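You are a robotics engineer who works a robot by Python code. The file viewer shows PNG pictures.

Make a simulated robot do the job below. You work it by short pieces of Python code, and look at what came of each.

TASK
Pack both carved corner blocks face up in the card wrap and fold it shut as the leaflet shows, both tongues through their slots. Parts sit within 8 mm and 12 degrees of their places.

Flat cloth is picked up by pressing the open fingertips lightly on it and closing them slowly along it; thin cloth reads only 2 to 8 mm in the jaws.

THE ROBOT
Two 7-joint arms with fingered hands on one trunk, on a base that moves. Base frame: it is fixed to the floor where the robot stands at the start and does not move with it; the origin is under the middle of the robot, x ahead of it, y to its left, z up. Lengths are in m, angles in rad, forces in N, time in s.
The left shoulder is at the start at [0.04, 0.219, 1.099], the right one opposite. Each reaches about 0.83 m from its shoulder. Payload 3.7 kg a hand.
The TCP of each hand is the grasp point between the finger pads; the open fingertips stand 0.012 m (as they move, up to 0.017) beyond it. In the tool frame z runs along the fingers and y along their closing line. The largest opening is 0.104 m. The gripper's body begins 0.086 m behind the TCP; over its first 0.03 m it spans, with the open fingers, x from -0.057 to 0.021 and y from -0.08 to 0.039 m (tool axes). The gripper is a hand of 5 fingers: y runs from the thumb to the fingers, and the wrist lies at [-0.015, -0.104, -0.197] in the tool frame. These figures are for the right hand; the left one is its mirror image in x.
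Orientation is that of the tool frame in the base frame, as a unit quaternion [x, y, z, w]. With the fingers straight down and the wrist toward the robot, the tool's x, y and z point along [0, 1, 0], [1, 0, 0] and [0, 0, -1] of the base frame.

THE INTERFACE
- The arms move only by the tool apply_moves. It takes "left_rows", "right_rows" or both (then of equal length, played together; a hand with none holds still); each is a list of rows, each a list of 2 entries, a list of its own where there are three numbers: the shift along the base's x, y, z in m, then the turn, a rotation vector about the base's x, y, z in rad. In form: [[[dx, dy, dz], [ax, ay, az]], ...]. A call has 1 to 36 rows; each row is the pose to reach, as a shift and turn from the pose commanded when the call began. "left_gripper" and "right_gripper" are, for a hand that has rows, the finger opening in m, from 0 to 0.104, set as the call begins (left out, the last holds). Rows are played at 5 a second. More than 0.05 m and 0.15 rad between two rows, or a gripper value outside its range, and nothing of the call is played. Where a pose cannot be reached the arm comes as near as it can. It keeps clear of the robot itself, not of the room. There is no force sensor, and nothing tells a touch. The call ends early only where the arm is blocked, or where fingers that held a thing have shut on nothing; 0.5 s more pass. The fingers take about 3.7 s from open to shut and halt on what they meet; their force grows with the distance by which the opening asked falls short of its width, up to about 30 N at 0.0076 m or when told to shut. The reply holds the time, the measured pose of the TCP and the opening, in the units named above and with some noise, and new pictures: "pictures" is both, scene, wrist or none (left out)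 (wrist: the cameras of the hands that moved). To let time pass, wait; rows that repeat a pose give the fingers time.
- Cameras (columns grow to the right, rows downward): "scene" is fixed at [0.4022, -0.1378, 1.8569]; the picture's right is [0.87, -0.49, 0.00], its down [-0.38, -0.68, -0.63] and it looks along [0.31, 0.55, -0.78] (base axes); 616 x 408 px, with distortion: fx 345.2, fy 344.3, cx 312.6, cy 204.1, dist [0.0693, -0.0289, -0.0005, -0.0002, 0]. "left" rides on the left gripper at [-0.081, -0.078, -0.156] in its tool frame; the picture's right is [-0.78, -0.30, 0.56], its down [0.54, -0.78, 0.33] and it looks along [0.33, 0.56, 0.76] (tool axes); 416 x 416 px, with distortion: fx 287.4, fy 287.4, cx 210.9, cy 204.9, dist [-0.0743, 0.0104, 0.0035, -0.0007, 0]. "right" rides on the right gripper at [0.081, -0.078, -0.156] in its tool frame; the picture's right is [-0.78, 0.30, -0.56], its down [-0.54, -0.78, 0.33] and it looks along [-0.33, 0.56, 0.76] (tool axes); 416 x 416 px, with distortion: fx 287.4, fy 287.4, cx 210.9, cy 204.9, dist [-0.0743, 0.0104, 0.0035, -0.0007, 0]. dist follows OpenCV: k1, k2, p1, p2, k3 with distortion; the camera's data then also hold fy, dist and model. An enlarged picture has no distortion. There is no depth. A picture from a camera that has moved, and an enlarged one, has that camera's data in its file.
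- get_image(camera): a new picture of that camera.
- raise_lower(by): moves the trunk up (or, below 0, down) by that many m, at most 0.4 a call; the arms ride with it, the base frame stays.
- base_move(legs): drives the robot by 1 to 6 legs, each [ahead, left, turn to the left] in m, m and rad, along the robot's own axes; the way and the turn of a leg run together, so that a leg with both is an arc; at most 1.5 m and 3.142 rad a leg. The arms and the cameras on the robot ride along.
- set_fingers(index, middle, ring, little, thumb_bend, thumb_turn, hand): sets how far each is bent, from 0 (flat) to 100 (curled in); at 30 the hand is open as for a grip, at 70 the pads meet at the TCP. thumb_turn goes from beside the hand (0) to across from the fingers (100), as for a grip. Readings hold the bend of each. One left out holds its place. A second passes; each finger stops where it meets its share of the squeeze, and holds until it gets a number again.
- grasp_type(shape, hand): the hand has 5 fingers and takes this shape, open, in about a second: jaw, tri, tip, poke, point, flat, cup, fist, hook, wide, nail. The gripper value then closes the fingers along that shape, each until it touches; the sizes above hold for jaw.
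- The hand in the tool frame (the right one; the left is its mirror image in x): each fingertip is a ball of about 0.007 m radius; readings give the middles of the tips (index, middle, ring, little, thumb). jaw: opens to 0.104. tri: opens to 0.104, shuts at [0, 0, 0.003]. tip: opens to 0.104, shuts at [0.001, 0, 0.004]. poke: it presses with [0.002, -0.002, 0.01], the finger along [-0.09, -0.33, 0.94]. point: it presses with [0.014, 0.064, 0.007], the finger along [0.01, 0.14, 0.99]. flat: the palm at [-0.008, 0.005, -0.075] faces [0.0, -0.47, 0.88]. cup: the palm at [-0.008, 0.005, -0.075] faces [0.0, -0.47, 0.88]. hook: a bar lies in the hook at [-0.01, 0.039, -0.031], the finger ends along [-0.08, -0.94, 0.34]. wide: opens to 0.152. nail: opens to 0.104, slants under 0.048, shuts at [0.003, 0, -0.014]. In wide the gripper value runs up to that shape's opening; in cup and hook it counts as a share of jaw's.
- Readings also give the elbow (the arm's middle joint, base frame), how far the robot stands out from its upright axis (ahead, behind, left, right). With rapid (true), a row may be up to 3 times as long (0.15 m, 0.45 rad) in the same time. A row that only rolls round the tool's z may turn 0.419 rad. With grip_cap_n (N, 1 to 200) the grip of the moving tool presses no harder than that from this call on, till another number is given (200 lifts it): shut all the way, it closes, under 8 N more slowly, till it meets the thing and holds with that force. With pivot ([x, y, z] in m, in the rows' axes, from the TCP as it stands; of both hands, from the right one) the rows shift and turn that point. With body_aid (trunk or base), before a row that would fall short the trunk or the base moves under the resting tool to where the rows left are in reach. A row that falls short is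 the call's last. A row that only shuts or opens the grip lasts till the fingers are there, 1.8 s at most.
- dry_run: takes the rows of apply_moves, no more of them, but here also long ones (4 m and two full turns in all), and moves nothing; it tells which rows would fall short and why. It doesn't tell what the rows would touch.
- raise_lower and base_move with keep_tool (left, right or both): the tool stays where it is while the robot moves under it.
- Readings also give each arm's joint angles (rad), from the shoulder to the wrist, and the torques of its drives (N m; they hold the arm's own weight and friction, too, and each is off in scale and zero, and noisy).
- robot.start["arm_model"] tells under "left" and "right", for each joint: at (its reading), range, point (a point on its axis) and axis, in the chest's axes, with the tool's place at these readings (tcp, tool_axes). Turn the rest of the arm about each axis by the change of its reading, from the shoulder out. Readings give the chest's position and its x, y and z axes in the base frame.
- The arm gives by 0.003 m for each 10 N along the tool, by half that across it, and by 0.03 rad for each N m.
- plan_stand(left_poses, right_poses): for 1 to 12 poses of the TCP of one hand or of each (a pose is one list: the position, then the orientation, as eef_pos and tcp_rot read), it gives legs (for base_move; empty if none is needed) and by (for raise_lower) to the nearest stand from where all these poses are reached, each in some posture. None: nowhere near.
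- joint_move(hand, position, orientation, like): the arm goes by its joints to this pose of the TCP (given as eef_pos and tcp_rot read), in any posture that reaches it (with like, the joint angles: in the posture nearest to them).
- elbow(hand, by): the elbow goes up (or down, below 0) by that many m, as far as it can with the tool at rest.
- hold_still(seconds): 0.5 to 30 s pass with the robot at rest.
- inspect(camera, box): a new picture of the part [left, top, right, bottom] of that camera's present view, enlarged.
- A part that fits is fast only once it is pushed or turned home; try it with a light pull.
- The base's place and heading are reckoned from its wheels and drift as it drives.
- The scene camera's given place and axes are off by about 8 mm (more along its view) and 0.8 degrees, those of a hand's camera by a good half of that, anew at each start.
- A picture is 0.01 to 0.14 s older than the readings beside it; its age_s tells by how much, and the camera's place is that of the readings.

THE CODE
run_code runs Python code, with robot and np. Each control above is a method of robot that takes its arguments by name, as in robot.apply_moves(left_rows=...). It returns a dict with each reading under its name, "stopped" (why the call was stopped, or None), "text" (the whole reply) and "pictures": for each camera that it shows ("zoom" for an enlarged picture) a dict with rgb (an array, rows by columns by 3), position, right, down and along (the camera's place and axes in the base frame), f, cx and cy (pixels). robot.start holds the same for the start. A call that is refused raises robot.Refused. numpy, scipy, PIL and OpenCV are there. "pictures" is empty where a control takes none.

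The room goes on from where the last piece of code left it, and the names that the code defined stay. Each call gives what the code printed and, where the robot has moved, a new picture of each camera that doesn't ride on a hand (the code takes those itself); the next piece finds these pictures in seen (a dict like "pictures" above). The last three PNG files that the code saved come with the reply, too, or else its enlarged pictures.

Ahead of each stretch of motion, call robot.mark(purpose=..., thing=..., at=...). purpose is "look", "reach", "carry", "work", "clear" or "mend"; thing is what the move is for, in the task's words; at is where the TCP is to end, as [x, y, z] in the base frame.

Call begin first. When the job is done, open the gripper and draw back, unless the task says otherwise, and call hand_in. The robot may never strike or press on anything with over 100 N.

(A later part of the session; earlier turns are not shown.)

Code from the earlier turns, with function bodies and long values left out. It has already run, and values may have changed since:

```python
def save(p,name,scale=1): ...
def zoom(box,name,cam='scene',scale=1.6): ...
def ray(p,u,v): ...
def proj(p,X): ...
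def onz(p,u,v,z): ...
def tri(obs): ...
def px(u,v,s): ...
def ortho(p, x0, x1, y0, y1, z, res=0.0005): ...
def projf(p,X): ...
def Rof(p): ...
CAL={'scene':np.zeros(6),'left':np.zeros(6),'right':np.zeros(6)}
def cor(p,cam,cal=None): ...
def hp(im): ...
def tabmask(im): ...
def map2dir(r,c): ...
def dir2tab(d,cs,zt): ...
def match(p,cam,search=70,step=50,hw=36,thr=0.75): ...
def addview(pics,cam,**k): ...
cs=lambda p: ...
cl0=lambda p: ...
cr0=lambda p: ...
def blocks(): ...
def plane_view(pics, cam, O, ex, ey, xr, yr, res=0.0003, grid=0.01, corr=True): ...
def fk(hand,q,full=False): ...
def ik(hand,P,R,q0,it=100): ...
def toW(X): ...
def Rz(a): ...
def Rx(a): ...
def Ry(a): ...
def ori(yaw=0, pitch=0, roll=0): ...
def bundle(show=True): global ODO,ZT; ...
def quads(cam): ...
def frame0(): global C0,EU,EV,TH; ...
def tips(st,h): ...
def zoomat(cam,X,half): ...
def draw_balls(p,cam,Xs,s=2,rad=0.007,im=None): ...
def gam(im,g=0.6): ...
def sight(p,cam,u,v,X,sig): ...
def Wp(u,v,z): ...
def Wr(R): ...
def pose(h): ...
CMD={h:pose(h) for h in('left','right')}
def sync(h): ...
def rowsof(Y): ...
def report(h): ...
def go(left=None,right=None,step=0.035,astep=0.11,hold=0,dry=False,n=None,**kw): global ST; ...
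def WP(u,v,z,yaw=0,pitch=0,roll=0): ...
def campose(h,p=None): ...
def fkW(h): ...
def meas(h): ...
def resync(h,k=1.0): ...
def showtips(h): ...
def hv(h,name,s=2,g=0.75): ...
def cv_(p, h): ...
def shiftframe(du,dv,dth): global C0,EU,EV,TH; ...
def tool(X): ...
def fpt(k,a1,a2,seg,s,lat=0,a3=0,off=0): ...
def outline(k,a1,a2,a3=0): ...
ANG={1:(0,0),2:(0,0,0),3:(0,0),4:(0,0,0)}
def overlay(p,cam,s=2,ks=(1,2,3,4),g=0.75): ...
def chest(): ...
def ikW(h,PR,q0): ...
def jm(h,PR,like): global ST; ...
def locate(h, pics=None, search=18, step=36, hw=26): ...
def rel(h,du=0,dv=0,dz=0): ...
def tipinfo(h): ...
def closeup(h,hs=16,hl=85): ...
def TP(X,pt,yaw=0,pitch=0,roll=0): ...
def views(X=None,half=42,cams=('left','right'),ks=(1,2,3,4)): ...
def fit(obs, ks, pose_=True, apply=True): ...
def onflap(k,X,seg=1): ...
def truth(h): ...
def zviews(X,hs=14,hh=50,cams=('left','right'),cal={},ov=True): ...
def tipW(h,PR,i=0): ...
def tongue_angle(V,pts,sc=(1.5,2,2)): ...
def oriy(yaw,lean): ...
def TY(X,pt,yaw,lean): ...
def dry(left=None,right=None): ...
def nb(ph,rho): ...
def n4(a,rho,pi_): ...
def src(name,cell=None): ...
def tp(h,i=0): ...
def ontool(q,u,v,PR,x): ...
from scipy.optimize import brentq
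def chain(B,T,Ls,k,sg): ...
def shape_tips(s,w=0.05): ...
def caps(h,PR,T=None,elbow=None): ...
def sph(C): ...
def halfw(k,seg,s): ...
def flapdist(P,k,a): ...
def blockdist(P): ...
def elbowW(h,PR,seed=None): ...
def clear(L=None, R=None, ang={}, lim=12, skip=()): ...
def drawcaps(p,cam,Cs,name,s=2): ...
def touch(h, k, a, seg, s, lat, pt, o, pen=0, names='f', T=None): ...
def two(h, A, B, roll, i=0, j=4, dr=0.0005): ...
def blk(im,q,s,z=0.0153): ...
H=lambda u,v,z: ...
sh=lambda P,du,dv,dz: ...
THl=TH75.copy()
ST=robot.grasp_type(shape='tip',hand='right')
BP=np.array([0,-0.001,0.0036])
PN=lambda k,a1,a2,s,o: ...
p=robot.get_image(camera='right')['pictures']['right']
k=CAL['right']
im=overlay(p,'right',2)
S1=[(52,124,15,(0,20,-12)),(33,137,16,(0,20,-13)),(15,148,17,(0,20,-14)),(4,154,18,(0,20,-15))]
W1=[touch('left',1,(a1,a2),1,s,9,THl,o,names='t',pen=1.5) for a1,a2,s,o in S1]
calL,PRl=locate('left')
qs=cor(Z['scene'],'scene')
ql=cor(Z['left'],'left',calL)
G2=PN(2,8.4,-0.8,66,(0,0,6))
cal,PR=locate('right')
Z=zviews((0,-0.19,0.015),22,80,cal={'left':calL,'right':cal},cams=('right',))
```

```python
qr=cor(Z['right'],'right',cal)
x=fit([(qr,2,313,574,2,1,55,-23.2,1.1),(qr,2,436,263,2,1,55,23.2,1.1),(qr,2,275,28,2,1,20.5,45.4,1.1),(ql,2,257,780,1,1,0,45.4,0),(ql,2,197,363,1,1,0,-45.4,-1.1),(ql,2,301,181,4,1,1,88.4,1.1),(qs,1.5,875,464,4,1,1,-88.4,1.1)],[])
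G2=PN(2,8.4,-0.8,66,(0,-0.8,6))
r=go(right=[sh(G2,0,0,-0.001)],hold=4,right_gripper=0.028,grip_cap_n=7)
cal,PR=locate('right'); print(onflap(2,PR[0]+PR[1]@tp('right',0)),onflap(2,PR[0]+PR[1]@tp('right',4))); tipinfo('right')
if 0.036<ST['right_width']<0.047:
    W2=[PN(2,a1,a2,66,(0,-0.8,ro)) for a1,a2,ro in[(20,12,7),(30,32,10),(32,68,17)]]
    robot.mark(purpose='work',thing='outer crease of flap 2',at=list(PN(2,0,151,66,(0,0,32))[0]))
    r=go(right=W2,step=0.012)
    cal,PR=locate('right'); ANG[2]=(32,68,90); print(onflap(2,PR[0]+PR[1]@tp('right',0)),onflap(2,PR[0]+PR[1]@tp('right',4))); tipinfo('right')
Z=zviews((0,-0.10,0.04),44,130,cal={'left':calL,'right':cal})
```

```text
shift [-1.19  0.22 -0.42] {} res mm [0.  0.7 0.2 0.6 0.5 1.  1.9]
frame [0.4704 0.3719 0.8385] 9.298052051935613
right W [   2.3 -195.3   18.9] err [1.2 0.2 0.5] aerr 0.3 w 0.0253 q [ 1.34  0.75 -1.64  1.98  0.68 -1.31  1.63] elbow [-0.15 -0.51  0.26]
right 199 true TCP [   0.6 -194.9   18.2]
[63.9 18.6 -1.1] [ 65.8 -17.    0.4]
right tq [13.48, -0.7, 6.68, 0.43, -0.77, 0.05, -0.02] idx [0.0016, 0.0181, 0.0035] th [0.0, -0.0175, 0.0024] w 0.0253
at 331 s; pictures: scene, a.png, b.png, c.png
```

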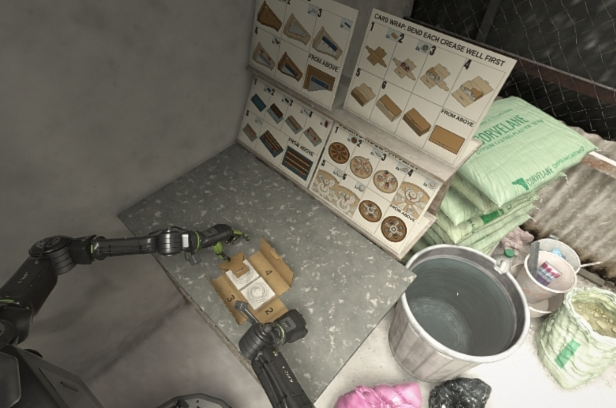

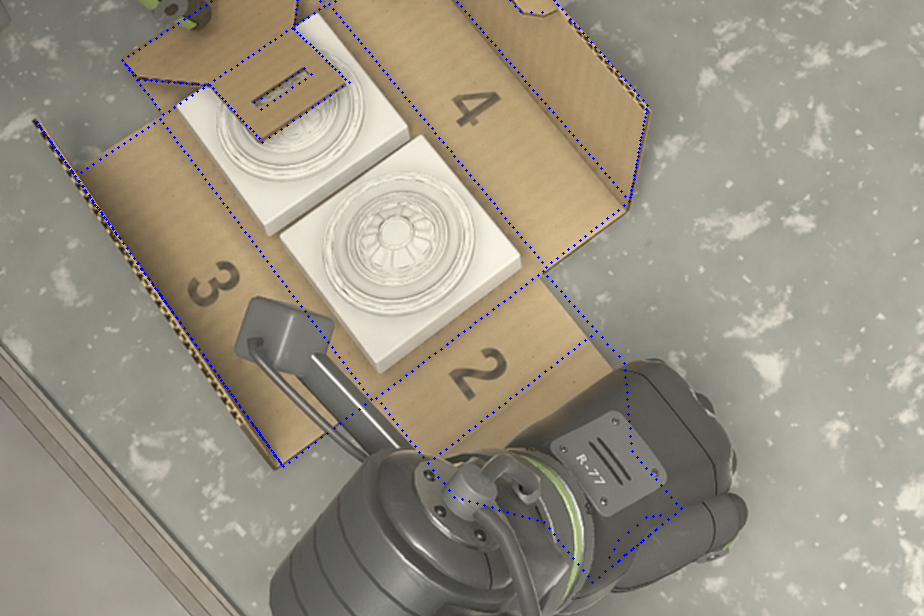

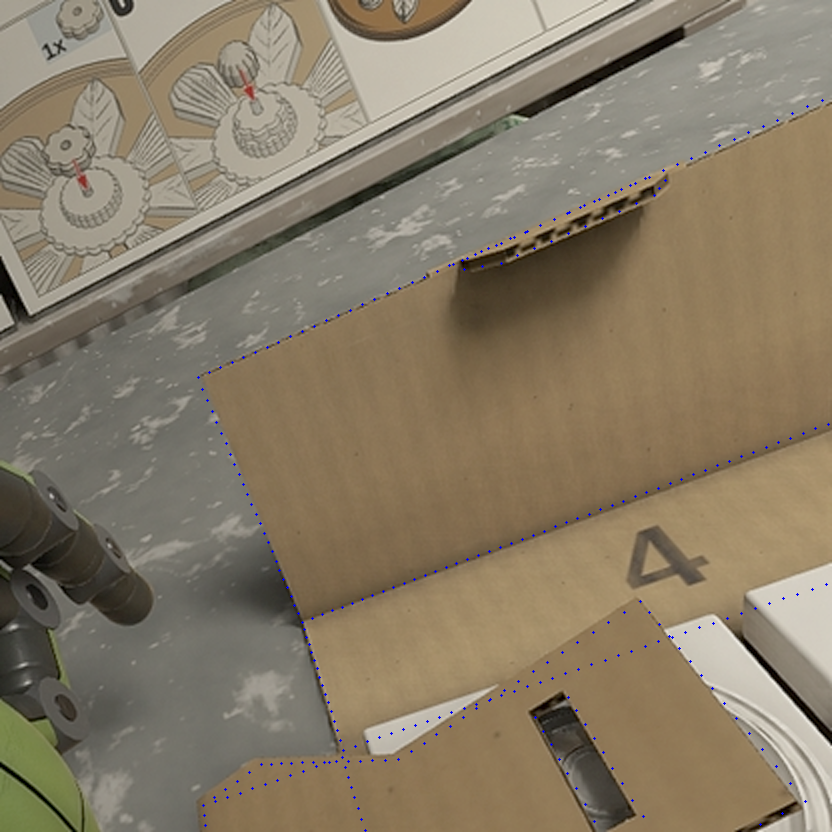

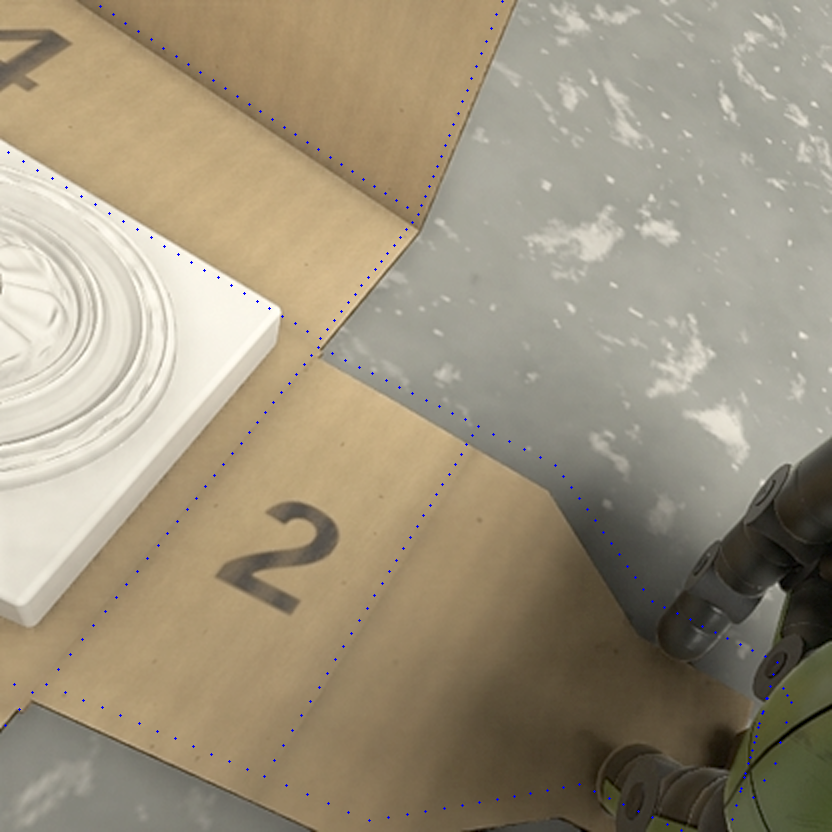

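```python
robot.mark(purpose='mend',thing='flap 2',at=list(G2[0]))
r=go(right=[CMD['right']],hold=3,right_gripper=0.058)
cal,PR=locate('right'); ANG[2]=(7,0,90)
Z=zviews((0,-0.15,0.015),40,120,cal={'left':calL,'right':cal},cams=('right',))
pl=zoomat('left',Wp(0,-0.15,0.01),50); k=CAL['left']; CAL['left']=calL; save(overlay(pl,'left',2),'c.png'); CAL['left']=k
```

```text
right W [   2.5 -195.1   18.9] err [1.4 0.4 0.5] aerr 0.3 w 0.0575 q [ 1.34  0.75 -1.64  1.98  0.68 -1.31  1.63] elbow [-0.15 -0.51  0.26]
right 182 true TCP [   0.7 -194.7   18.2]
at 333 s; pictures: scene, a.png, b.png, c.png
```

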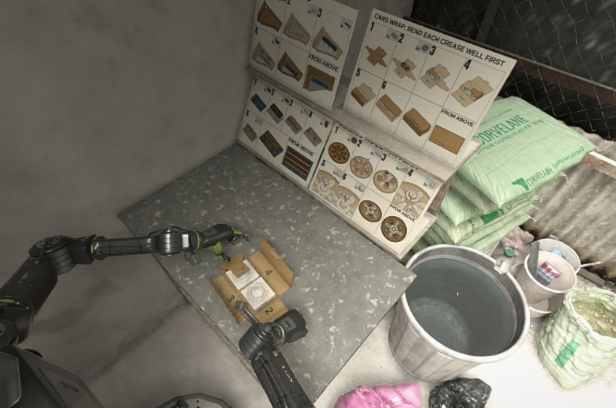

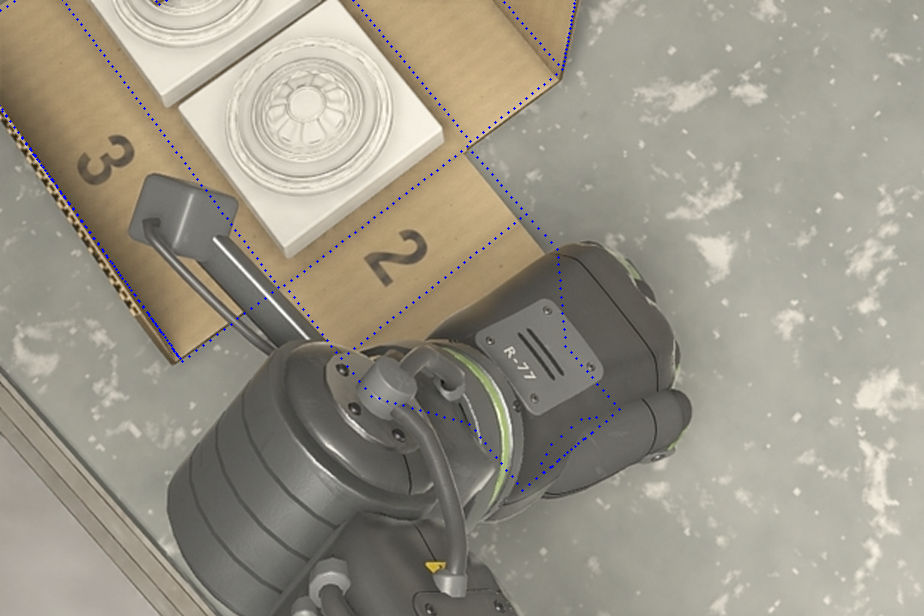

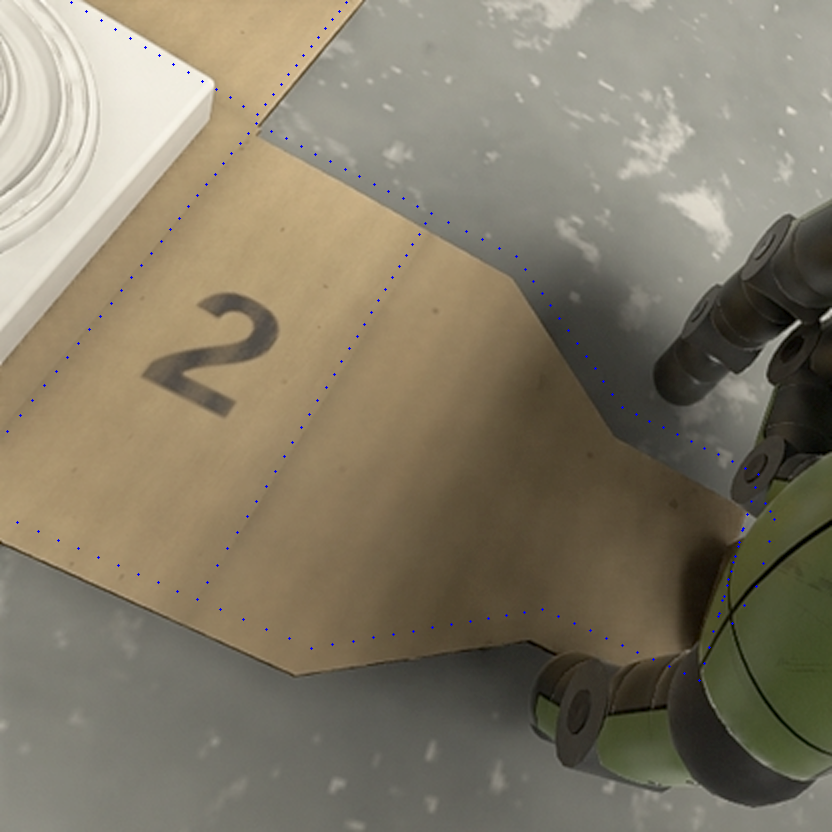

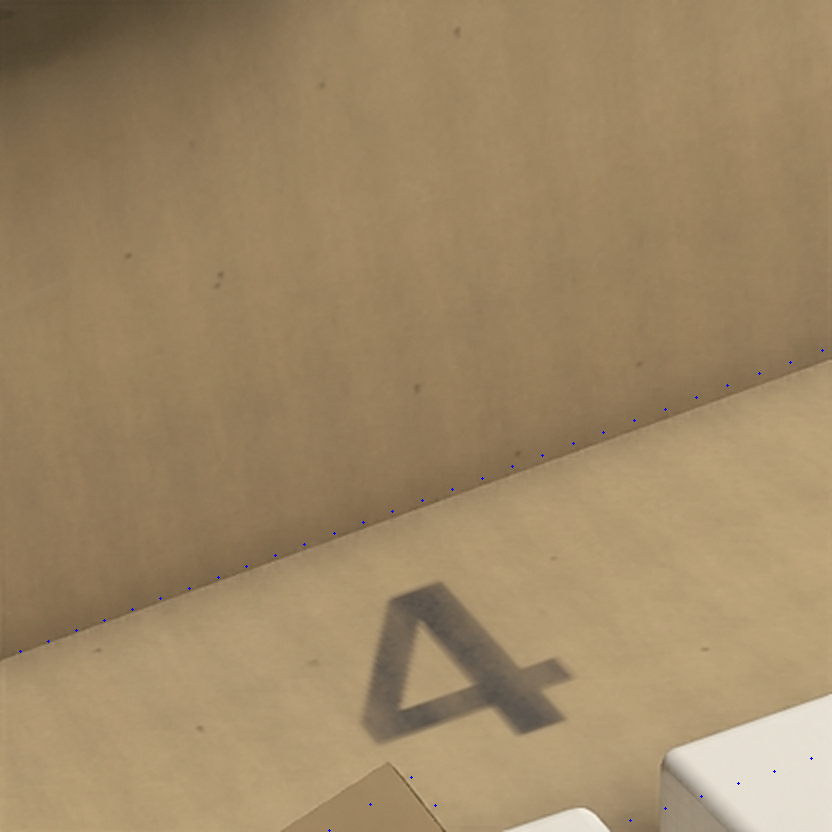

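```python
qs=cor(Z['scene'],'scene'); qr=cor(Z['right'],'right',cal)
x=fit([(qr,2,257,134,2,0,0,45.4,1.1),(qr,2,512,277,2,1,20.5,45.4,1.1),(qr,2,615,436,2,1,55,23.2,1.1),(qr,2,529,640,2,1,55,-23.2,1.1),(qr,2,295,675,2,1,20.5,-45.4,1.1),(qs,1.5,174,364,3,1,0,88.4,0),(qs,1.5,561,82,4,1,0,-88.4,1.1),(qs,1.5,465,153,2,0,0,45.4,1.1)],[2])
print(fpt(2,*ANG[2][:2],1,66)*1000,onflap(2,PR[0]+PR[1]@tp('right',0)),onflap(2,PR[0]+PR[1]@tp('right',4)),tipW('right',PR,0),tipW('right',PR,4))
Z=zviews((-0.01,-0.19,0.012),50,50,cal={'left':calL,'right':cal},cams=('right',))
```

```text
shift [-0.64 -1.   -1.49] {2: [5.1, -0.7, 90.0]} res mm [0.3 0.9 0.1 0.2 0.3 0.5 0.7 0.2]
frame [0.4699 0.3708 0.8385] 7.80797532926751
[   0.     -195.5453    9.8664] [63.5 42.4  3.2] [ 65.7 -30.8   6.4] [  42.4 -192.8   12.8] [ -30.8 -194.7   16.3]
at 333 s; pictures: a.png, b.png
```

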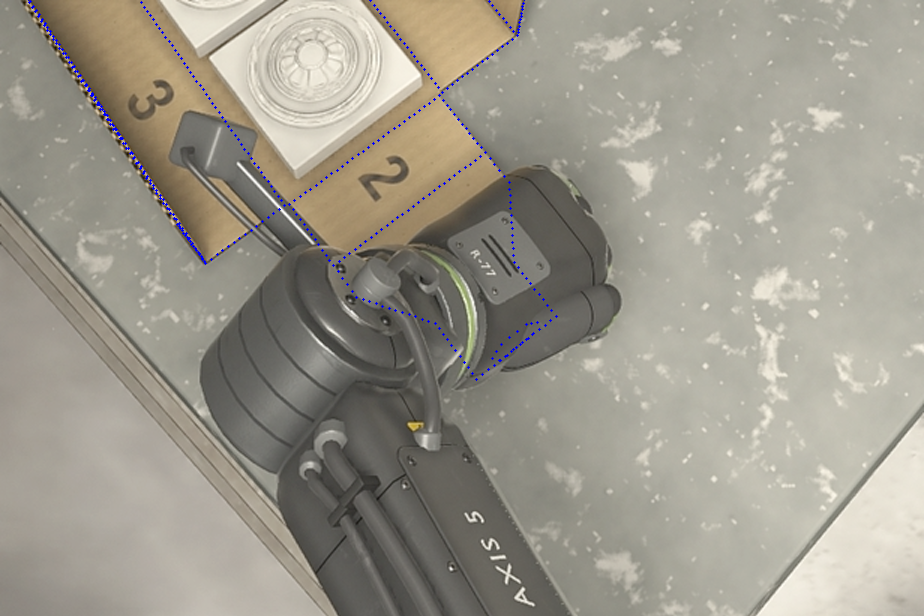

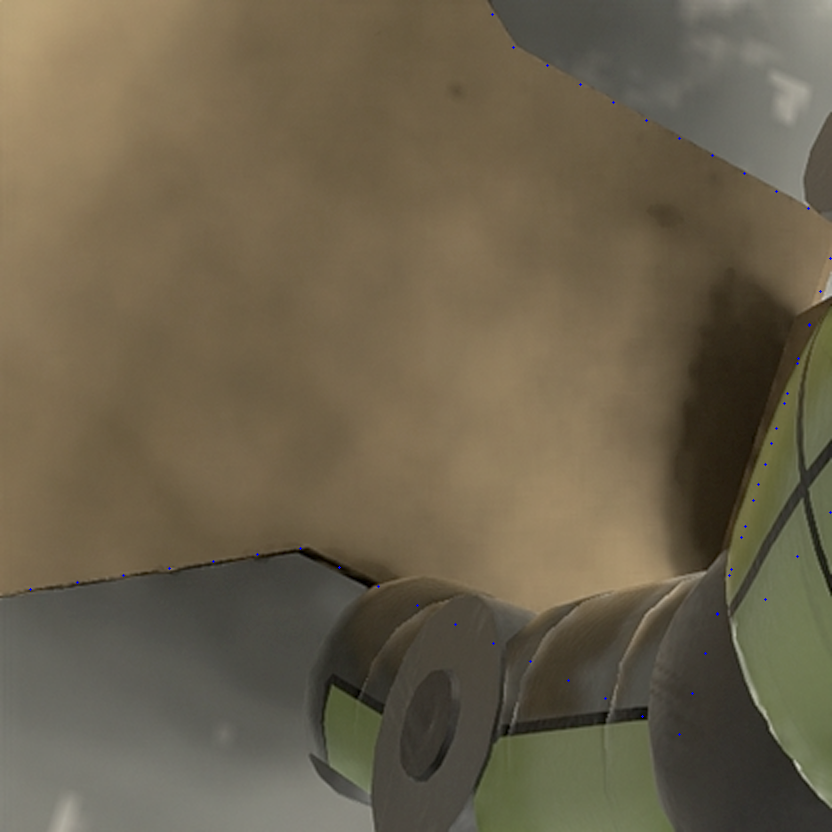

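```python
truth('right')
G2=TP([0.0,-0.1938,0.0082],BP,0,2.0,6)
r=go(right=[sh(G2,0,0,0.005),G2],step=0.004)
cal,PR=locate('right'); print(tipW('right',PR,0),tipW('right',PR,4)); tipinfo('right')
if max(tipW('right',PR,0)[2],tipW('right',PR,4)[2])<10.3:
    r=go(right=[G2],hold=4,right_gripper=0.030,grip_cap_n=4)
    cal,PR=locate('right'); print(tipW('right',PR,0),tipW('right',PR,4)); tipinfo('right')
Z=zviews((-0.0,-0.18,0.012),50,70,cal={'left':calL,'right':cal},cams=('right',))
```

```text
right 193 true TCP [   6.4 -193.6   18.2]
right W [  -0.3 -193.2   14.3] err [-1.3  0.8  2.5] aerr 0.6 w 0.0576 q [ 1.31  0.74 -1.66  2.02  0.59 -1.35  1.7 ] elbow [-0.14 -0.52  0.26]
right 193 true TCP [  -0.5 -193.2   13.1]
[  35.8 -193.3    9.4] [ -37.6 -194.2    8.3]
right tq [12.11, -0.17, 5.78, 0.93, -0.48, 0.04, -0.04] idx [-0.0006, 0.0362, 0.0045] th [-0.0013, -0.0372, 0.0038] w 0.0576
right W [  -0.5 -193.1   14.5] err [-1.5  0.9  2.7] aerr 0.7 w 0.0403 q [ 1.31  0.74 -1.65  2.02  0.59 -1.35  1.7 ] elbow [-0.14 -0.52  0.26]
right 194 true TCP [  -0.7 -193.    13.2]
[  24.2 -193.4   10.2] [ -32.4 -193.    10. ]
right tq [11.84, -0.33, 5.71, 0.56, -0.66, -0.1, -0.04] idx [-0.0008, 0.0249, 0.0035] th [-0.0002, -0.0317, 0.0025] w 0.0403
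at 335 s; pictures: scene, a.png, b.png
```

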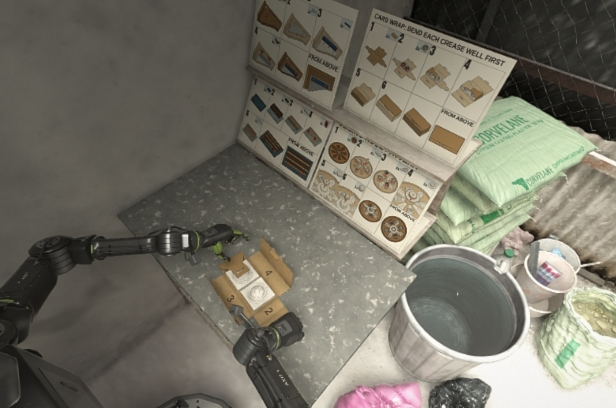

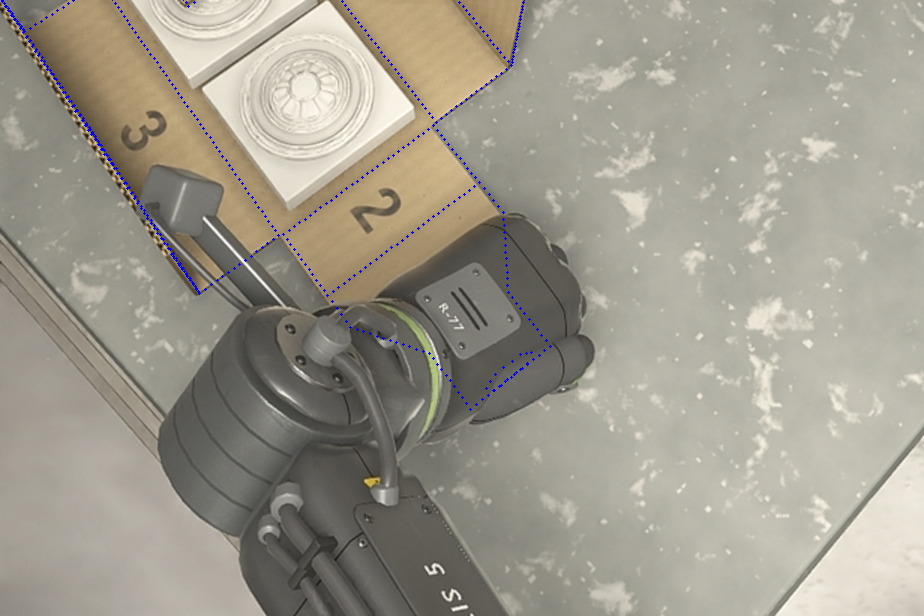

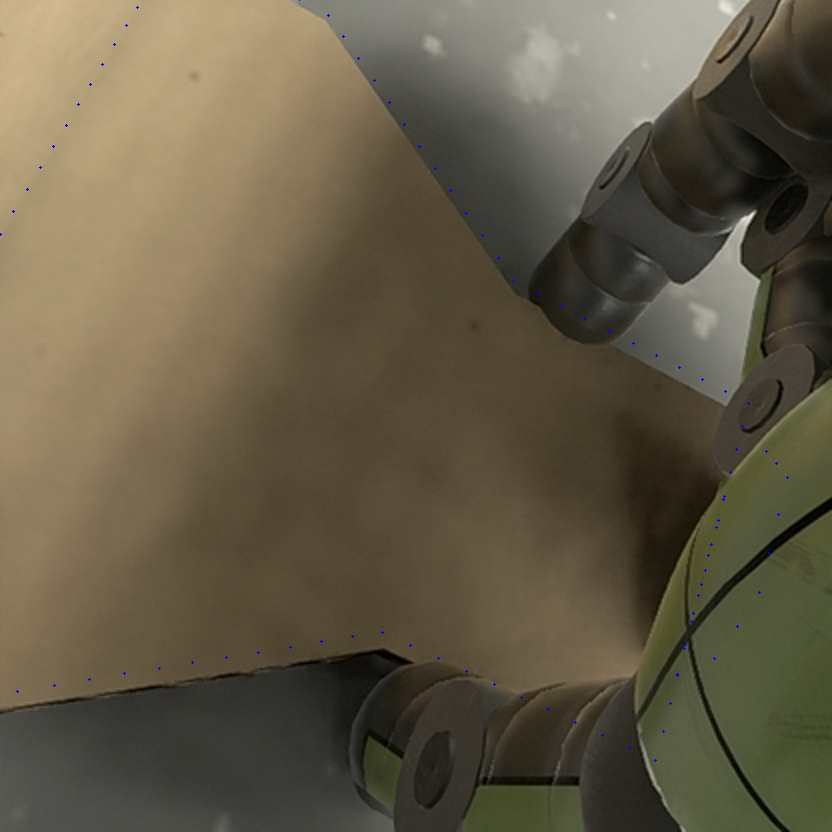

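```python
B2=(tp('right',0)+tp('right',4))/2; print(B2)
P2=lambda a1,a2,ro,s=64,du=-0.002:sh(TP(fpt(2,a1,a2,1,s),B2,0,1.5,ro),du,0,0)
W2=[P2(18,10,7),P2(30,32,10)]
robot.mark(purpose='work',thing='outer crease of flap 2',at=list(P2(0,151,32)[0]))
r=go(right=W2,step=0.012)
cal,PR=locate('right'); ANG[2]=(30,32,90); print(onflap(2,PR[0]+PR[1]@tp('right',0)),onflap(2,PR[0]+PR[1]@tp('right',4))); tipinfo('right')
Z=zviews((0,-0.14,0.05),44,110,cal={'left':calL,'right':cal},cams=('right',))
```

```text
[-0.0005 -0.0034  0.003 ]
right W [   1.5 -154.4   84.2] err [0.2 0.2 3.1] aerr 0.5 w 0.0409 q [ 1.42  0.68 -1.56  2.03  0.75 -1.43  1.7 ] elbow [-0.13 -0.5   0.28]
right 300 true TCP [   1.3 -155.6   82.9]
[65.8 26.3  1. ] [ 66.1 -30.2  -0.3]
right tq [13.57, -1.91, 7.11, 0.79, -0.72, 0.54, 0.12] idx [0.0005, 0.0249, 0.0034] th [-0.0007, -0.0316, 0.0026] w 0.0409
at 337 s; pictures: scene, a.png, b.png
```

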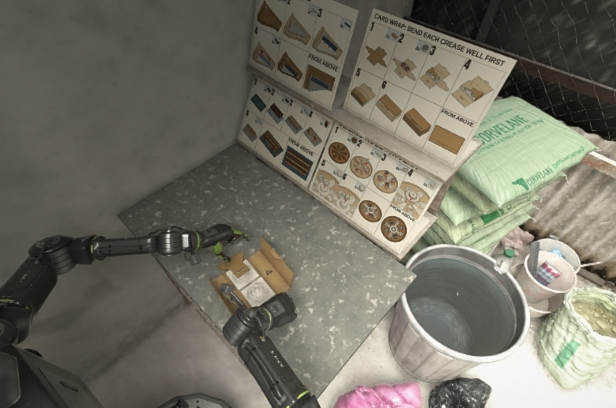

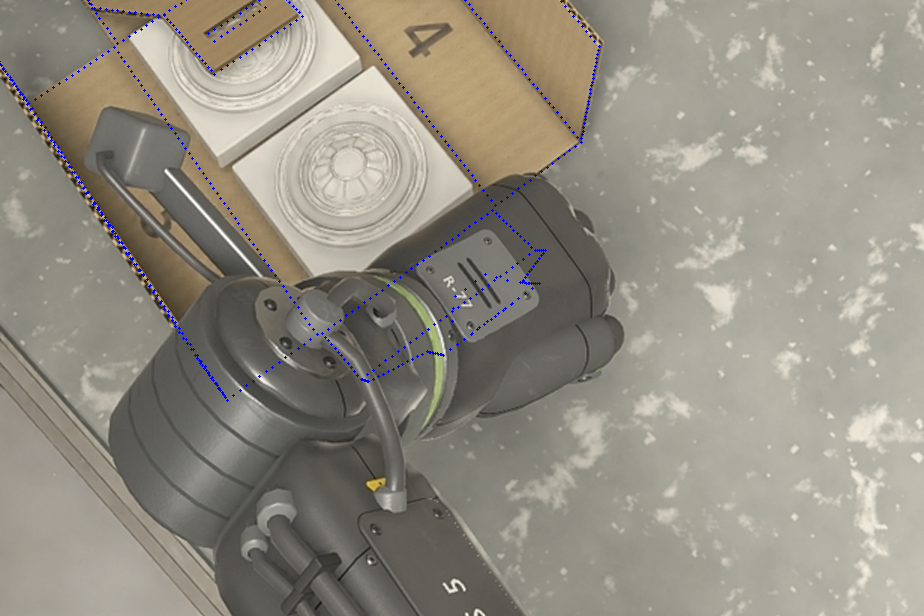

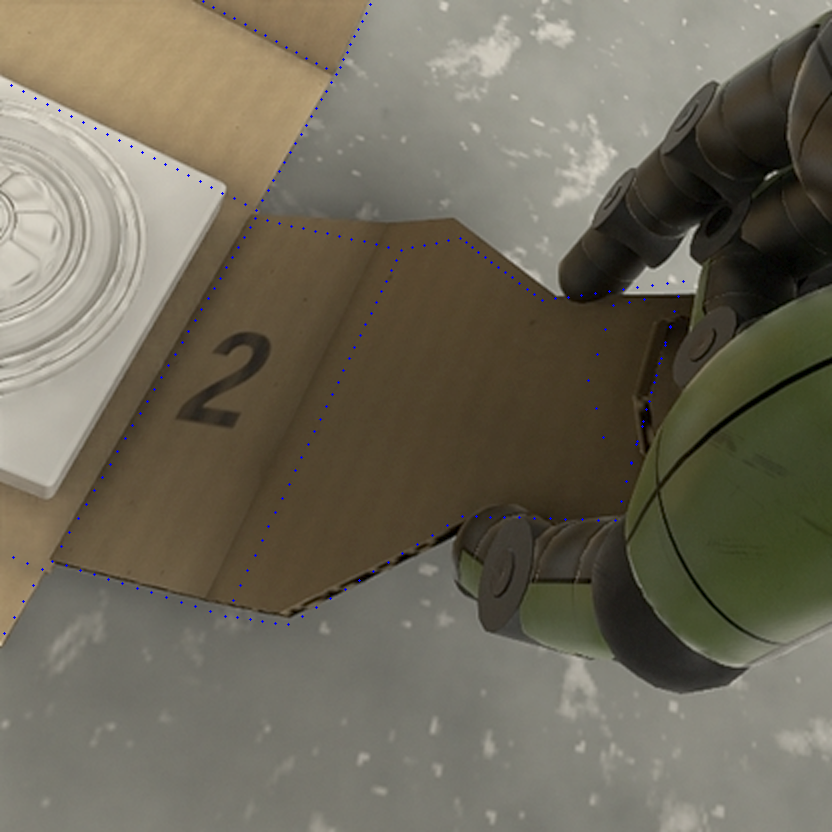

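```python
qs=cor(Z['scene'],'scene'); qr=cor(Z['right'],'right',cal)
ANG[2]=(42,10,90)
x=fit([(qr,2,254,216,2,0,0,45.4,1.1),(qr,2,454,218,2,1,20.5,45.4,1.1),(qr,2,553,297,2,1,55,23.2,1.1),(qr,2,286,613,2,1,20.5,-45.4,1.1),(qr,2,55,560,2,0,0,-45.4,1.1),(qr,2,331,75,4,1,1,-88.4,1.1),(qs,1.5,581,141,4,1,0,-88.4,1.1)],[2])
print(onflap(2,PR[0]+PR[1]@tp('right',0)),onflap(2,PR[0]+PR[1]@tp('right',4))); clear(None,(PR,None),lim=6)
truth('right')
W2=[P2(38,40,14,63,-0.001),P2(30,75,20,63,-0.001),P2(16,110,28,63,-0.001)]
for P in W2: clear((PRl,None),(P,None),{2:(-30,0,90)},lim=0)
r=go(right=W2,step=0.012,grip_cap_n=6)
cal,PR=locate('right'); ANG[2]=(16,110,90); print(onflap(2,PR[0]+PR[1]@tp('right',0)),onflap(2,PR[0]+PR[1]@tp('right',4))); tipinfo('right')
Z=zviews((0,-0.09,0.05),44,120,cal={'left':calL,'right':cal},cams=('right',))
```

```text
shift [-0.91 -0.53  0.64] {2: [42.2, 11.1, 90.0]} res mm [0.3 0.6 0.7 0.2 0.3 1.1 1.4]
frame [0.4691 0.3701 0.8385] 8.450909354249603
[62.2 25.5  2.9] [ 62.3 -31.    2.1]
R-F2: f02 -5,f10 3,f11 1,f12 4,t2 -1
right 278 true TCP [   0.5 -155.    82.9]
hands cam/cam 140
hands cam/cam 133
hands cam/cam 134
STOPPED stopped in row 5 (right hand): the held thing left the tool; the commanded pose is now the measured one
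right W [   3.  -111.1   84.3] err [  3.4 -18.5  18. ] aerr 9.0 w 0.0293 q [ 1.38  0.64 -1.53  2.    0.7  -1.31  1.78] elbow [-0.13 -0.48  0.27]
right 327 true TCP [   1.7 -111.3   84.3]
[ 66.5  23.6 -25.4] [ 65.9 -21.7 -24.2]
right tq [13.92, -0.86, 7.26, 1.01, -0.91, 0.08, 0.05] idx [0.0004, 0.0219, 0.0038] th [0.0006, -0.0234, 0.0045] w 0.0293
at 339 s; pictures: scene, a.png, b.png
```

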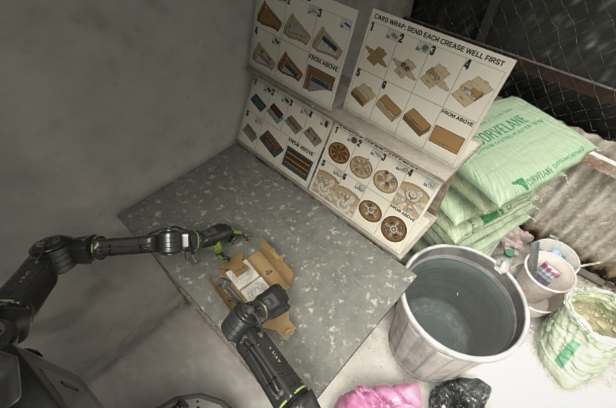

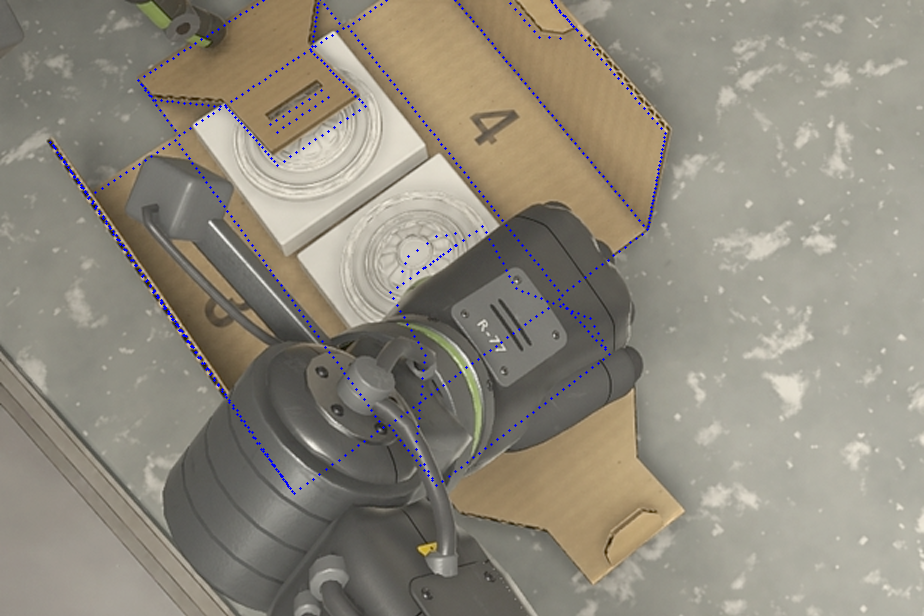

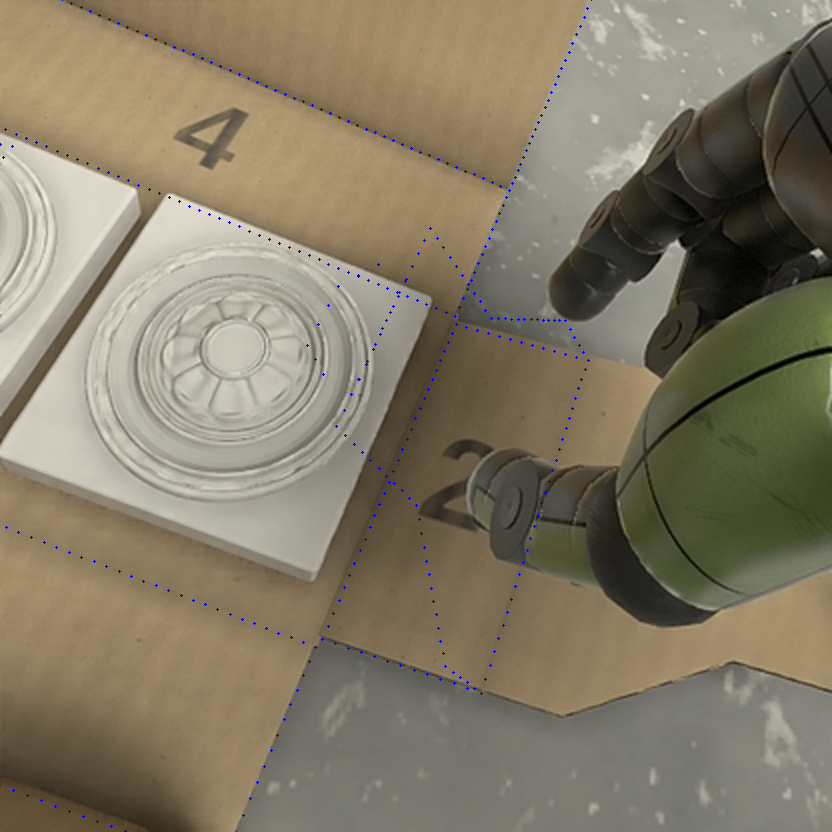

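```python
qs=cor(Z['scene'],'scene'); qr=cor(Z['right'],'right',cal)
ANG[2]=(15,10,90)
x=fit([(qr,2,457,321,2,0,0,45.4,1.1),(qr,2,562,715,2,1,20.5,-45.4,1.1),(qr,2,733,662,2,1,55,-23.2,1.1),(qr,2,324,637,2,0,0,-45.4,1.1),(qr,2,509,191,4,1,1,-88.4,1.1),(qs,1.5,648,228,4,1,0,-88.4,1.1),(qs,1.5,594,583,2,1,88,-23.2,1.1),(qs,1.5,684,514,2,1,88,23.2,1.1),(qs,1.5,545,530,2,1,55,-23.2,1.1),(qs,1.5,638,458,2,1,55,23.2,1.1),(qs,1.5,49,141,3,1,59.4,-88.4,0)],[2])
T20=shape_tips('tip',0.018); B20=np.array([0.001,0,0.0036])
a1,a2=ANG[2][:2]
S2=[(a1,a2+1,83,48),(22,22,76,58),(24,46,56,52),(22,72,36,46),(14,104,28,40),(4,130,24,36),(0,149,23,34)]
W2=[touch('right',2,(b1,b2,90),1,s,-4,B20,(0,1,ro),names='ft',T=T20) for b1,b2,s,ro in S2]
A2=[TP([-0.004,-0.19,0.092],B20,0,1,28),TP([-0.004,-0.238,0.066],B20,0,1,40),sh(W2[0],0,-0.018,-0.004),sh(W2[0],0,-0.002,-0.003)]
for P in A2: clear(None,(P,T20),lim=8)
for (b1,b2,s,ro),P in zip(S2,W2): print(round(b1),round(b2),(toW(P[0]+P[1]@B20)*1000).round(0),end=' '); clear((PRl,None),(P,T20),{2:(b1,b2,90)},lim=6)
dry(right=A2+W2)
```

```text
shift [ 0.33 -0.13  0.06] {2: [24.8, -11.2, 90.0]} res mm [0.5 0.5 0.4 0.5 0.7 1.3 1.3 0.9 0.8 0.3 1.1]
frame [0.4694 0.37   0.8385] 8.507741654848402



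R-F2: f01 2,f02 3,t2 5
25 -10 [  -4. -210.   25.] L-F1: t2 4 | R-F2: f01 0,f02 1,t2 3 | hands cam/t2 302
22 22 [  -4. -188.   63.] L-F1: t2 4 | R-F2: f01 2,f02 1,t2 0 | hands cam/t2 267
24 46 [  -4. -154.   67.] L-F1: t2 4 | R-F2: f02 1,t2 -0 | hands cam/t2 236
22 72 [  -4. -134.   53.] L-F1: t2 4 | R-F2: f02 1,t2 0 | hands cam/t1 224
14 104 [  -4. -124.   40.] L-F1: t2 4 | R-F2: f02 2,t2 -0 | hands cam/cam 197
4 130 [  -4. -120.   28.] L-F1: t2 4 | R-F2: f02 2,t2 0 | hands cam/cam 179
0 149 [  -4. -115.   21.] L-F1: t2 4 | R-F2: f02 2,t2 0 | hands cam/cam 167
every row is in reach
at 339 s; pictures: scene
```

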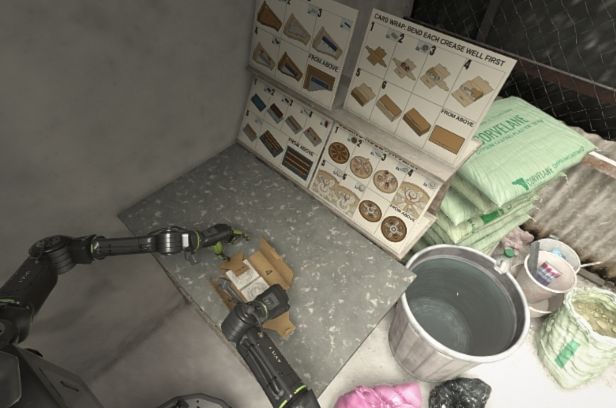

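```python
S2=[(25,-10,82,48),(28,18,80,58),(25,46,58,52),(22,72,37,46),(14,104,28,40),(4,130,24,36),(0,149,23,34)]
W2=[touch('right',2,(b1,b2,90),1,s,-2,B20,(0,1,ro),names='ft',T=T20) for b1,b2,s,ro in S2]
A2=[TP([-0.002,-0.19,0.088],B20,0,1,28),TP([-0.002,-0.238,0.060],B20,0,1,40),sh(W2[0],0,-0.020,-0.002),sh(W2[0],0,-0.002,-0.003)]
clear(None,(A2[-1],T20),lim=12)
robot.mark(purpose='mend',thing='flap 2',at=list(W2[1][0]))
r=go(right=A2,step=0.02,right_gripper=0.018,grip_cap_n=20)
r=go(right=W2[:2],step=0.012)
cal,PR=locate('right'); ANG[2]=(28,18,90); print(onflap(2,PR[0]+PR[1]@tp('right',0)),onflap(2,PR[0]+PR[1]@tp('right',4))); tipinfo('right')
Z=zviews((0,-0.14,0.05),48,140,cal={'left':calL,'right':cal},cams=('right',))
```

```text
R-F2: f01 2,f02 3,t1 7,t2 4
right W [  -4.5 -215.7   23.8] err [-2.3 -1.4  0.5] aerr 0.2 w 0.0188 q [ 0.88  1.14 -1.38  2.04  0.31 -0.45  2.02] elbow [-0.25 -0.62  0.23]
right W [  -2.5 -191.6   73.8] err [-0.4 -0.7  1.4] aerr 0.2 w 0.0188 q [ 0.87  1.14 -1.3   2.08  0.28 -0.39  2.16] elbow [-0.24 -0.62  0.23]
right 549 true TCP [  -3.9 -192.2   73.2]
[ 81.1  11.2 -10.7] [ 81.2 -20.7 -10.7]
right tq [9.89, 4.23, 7.39, 2.16, -0.41, 0.62, -0.06] idx [-0.0001, 0.015, 0.0037] th [-0.0001, -0.0169, 0.0033] w 0.0188
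at 344 s; pictures: scene, a.png, b.png
```

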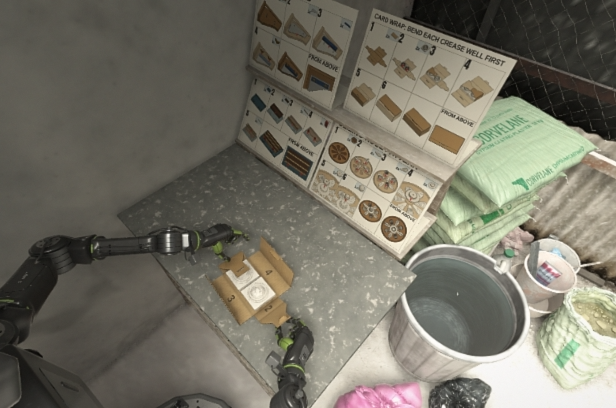

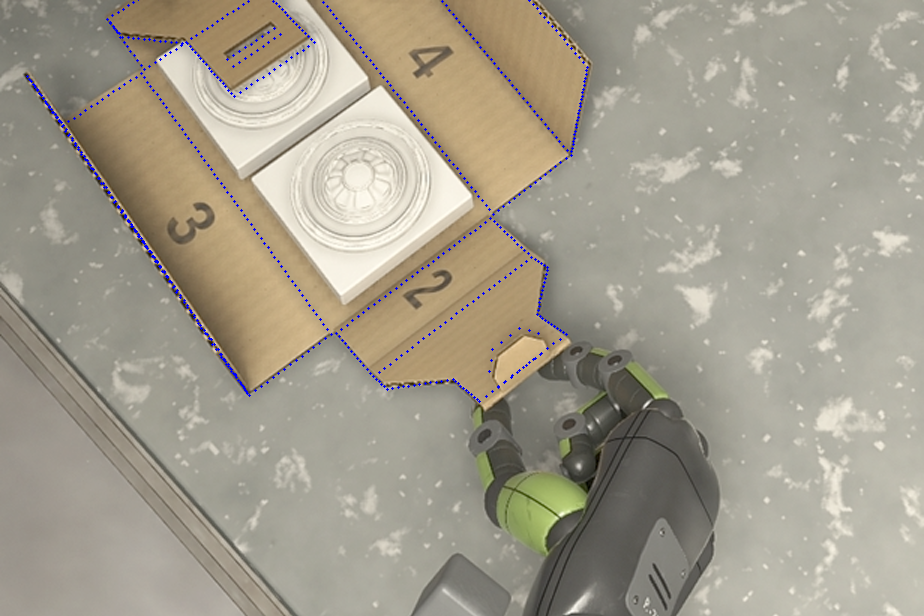

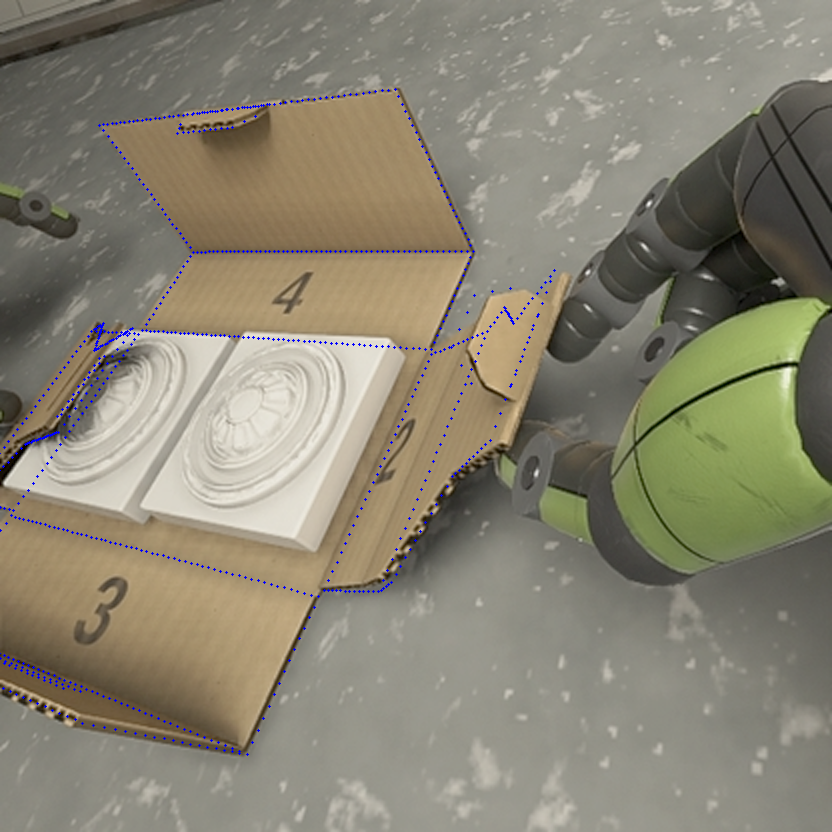

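```python
S2=[(32,36,58,52),(30,64,37,46),(22,96,27,40),(6,128,24,36),(0,148,23,34)]
W2=[touch('right',2,(b1,b2,90),1,s,1,B20,(0,1,ro),names='ft',T=T20) for b1,b2,s,ro in S2]
robot.mark(purpose='work',thing='outer crease of flap 2',at=list(W2[-1][0]))
r=go(right=W2[:3],step=0.012)
cal,PR=locate('right'); ANG[2]=(22,96,90); print(onflap(2,PR[0]+PR[1]@tp('right',0)),onflap(2,PR[0]+PR[1]@tp('right',4))); tipinfo('right')
Z=zviews((0,-0.08,0.04),48,150,cal={'left':calL,'right':cal},cams=('right',))
```

```text
right W [   1.7 -126.2   45.7] err [ 0.8 -0.4 -1.1] aerr 0.4 w 0.0203 q [ 1.09  0.85 -1.45  2.03  0.43 -0.86  1.96] elbow [-0.18 -0.55  0.22]
right 464 true TCP [   0.1 -126.4   45.6]
[25.1 16.8 -9.9] [ 24.9 -16.7 -11.7]
right tq [12.89, -0.17, 7.29, 2.51, -0.67, 0.62, -0.01] idx [0.0003, 0.0166, 0.0036] th [-0.0005, -0.0169, 0.0017] w 0.0203
at 346 s; pictures: scene, a.png, b.png
```

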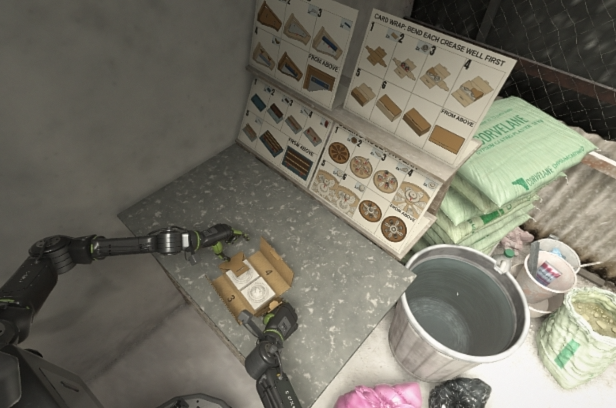

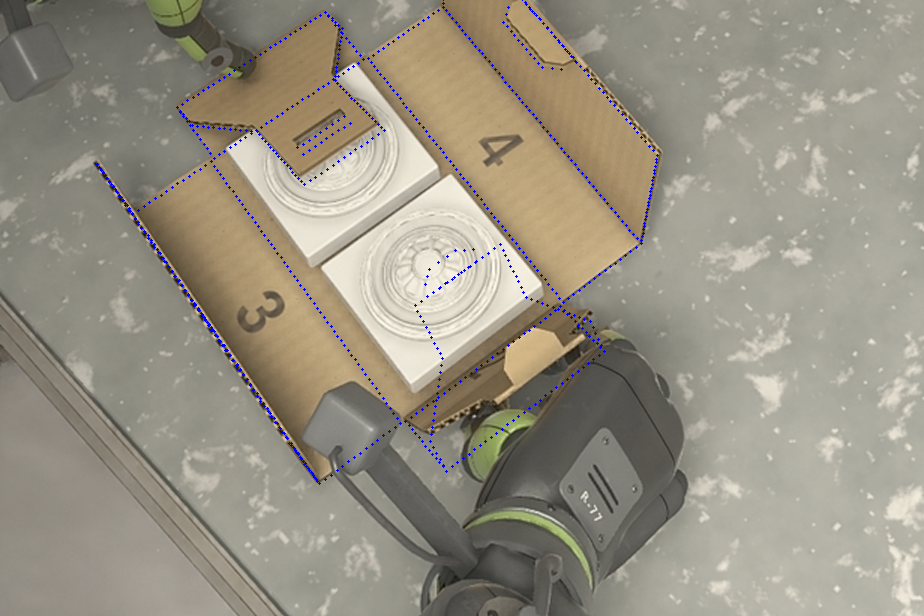

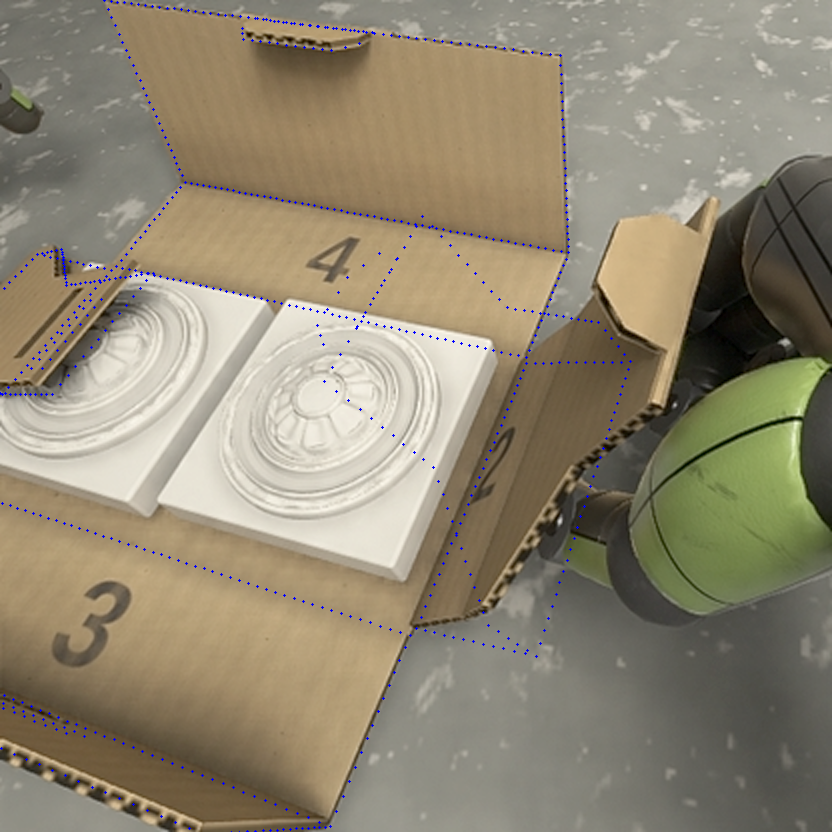

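```python
S2=[(58,12,42,42),(66,28,62,36),(76,48,64,28),(76,76,56,22),(70,99,42,18)]
W2=[touch('right',2,(b1,b2,90),1,s,1,B20,(0,1,ro),names='ft',T=T20) for b1,b2,s,ro in S2]
for (b1,b2,s,ro),P in zip(S2,W2): print(round(b1),round(b2),(toW(P[0]+P[1]@B20)*1000).round(0),end=' '); clear((PRl,None),(P,T20),{2:(b1,b2,90),1:(0,170)},lim=-1)
r=go(right=W2,step=0.016)
cal,PR=locate('right'); ANG[2]=(70,99,90); print(onflap(2,PR[0]+PR[1]@tp('right',0)),onflap(2,PR[0]+PR[1]@tp('right',4))); tipinfo('right')
Z=zviews((0,-0.06,0.04),44,150,cal={'left':calL,'right':cal},cams=('right',))
```

```text
58 12 [   1. -134.   72.] hands cam/t1 216
66 28 [   1. -111.  101.] hands cam/t1 184
76 48 [  1. -71.  99.] hands cam/cam 135
76 76 [  1. -54.  75.] hands cam/cam 92
70 99 [  1. -64.  57.] hands cam/cam 78
right W [  1.7 -67.8  61. ] err [ 1.1 -1.9  1.3] aerr 0.1 w 0.0181 q [ 1.34  0.48 -1.56  1.87  0.65 -1.33  1.81] elbow [-0.12 -0.44  0.26]
right 363 true TCP [  1.1 -66.7  59.6]
[40.9 16.8 -9. ] [ 40.3 -16.7  -9.4]
right tq [13.24, -2.0, 6.37, 0.3, -0.6, 0.14, -0.02] idx [0.0007, 0.0157, 0.0042] th [0.0002, -0.0178, 0.0034] w 0.0181
at 350 s; pictures: scene, a.png, b.png
```

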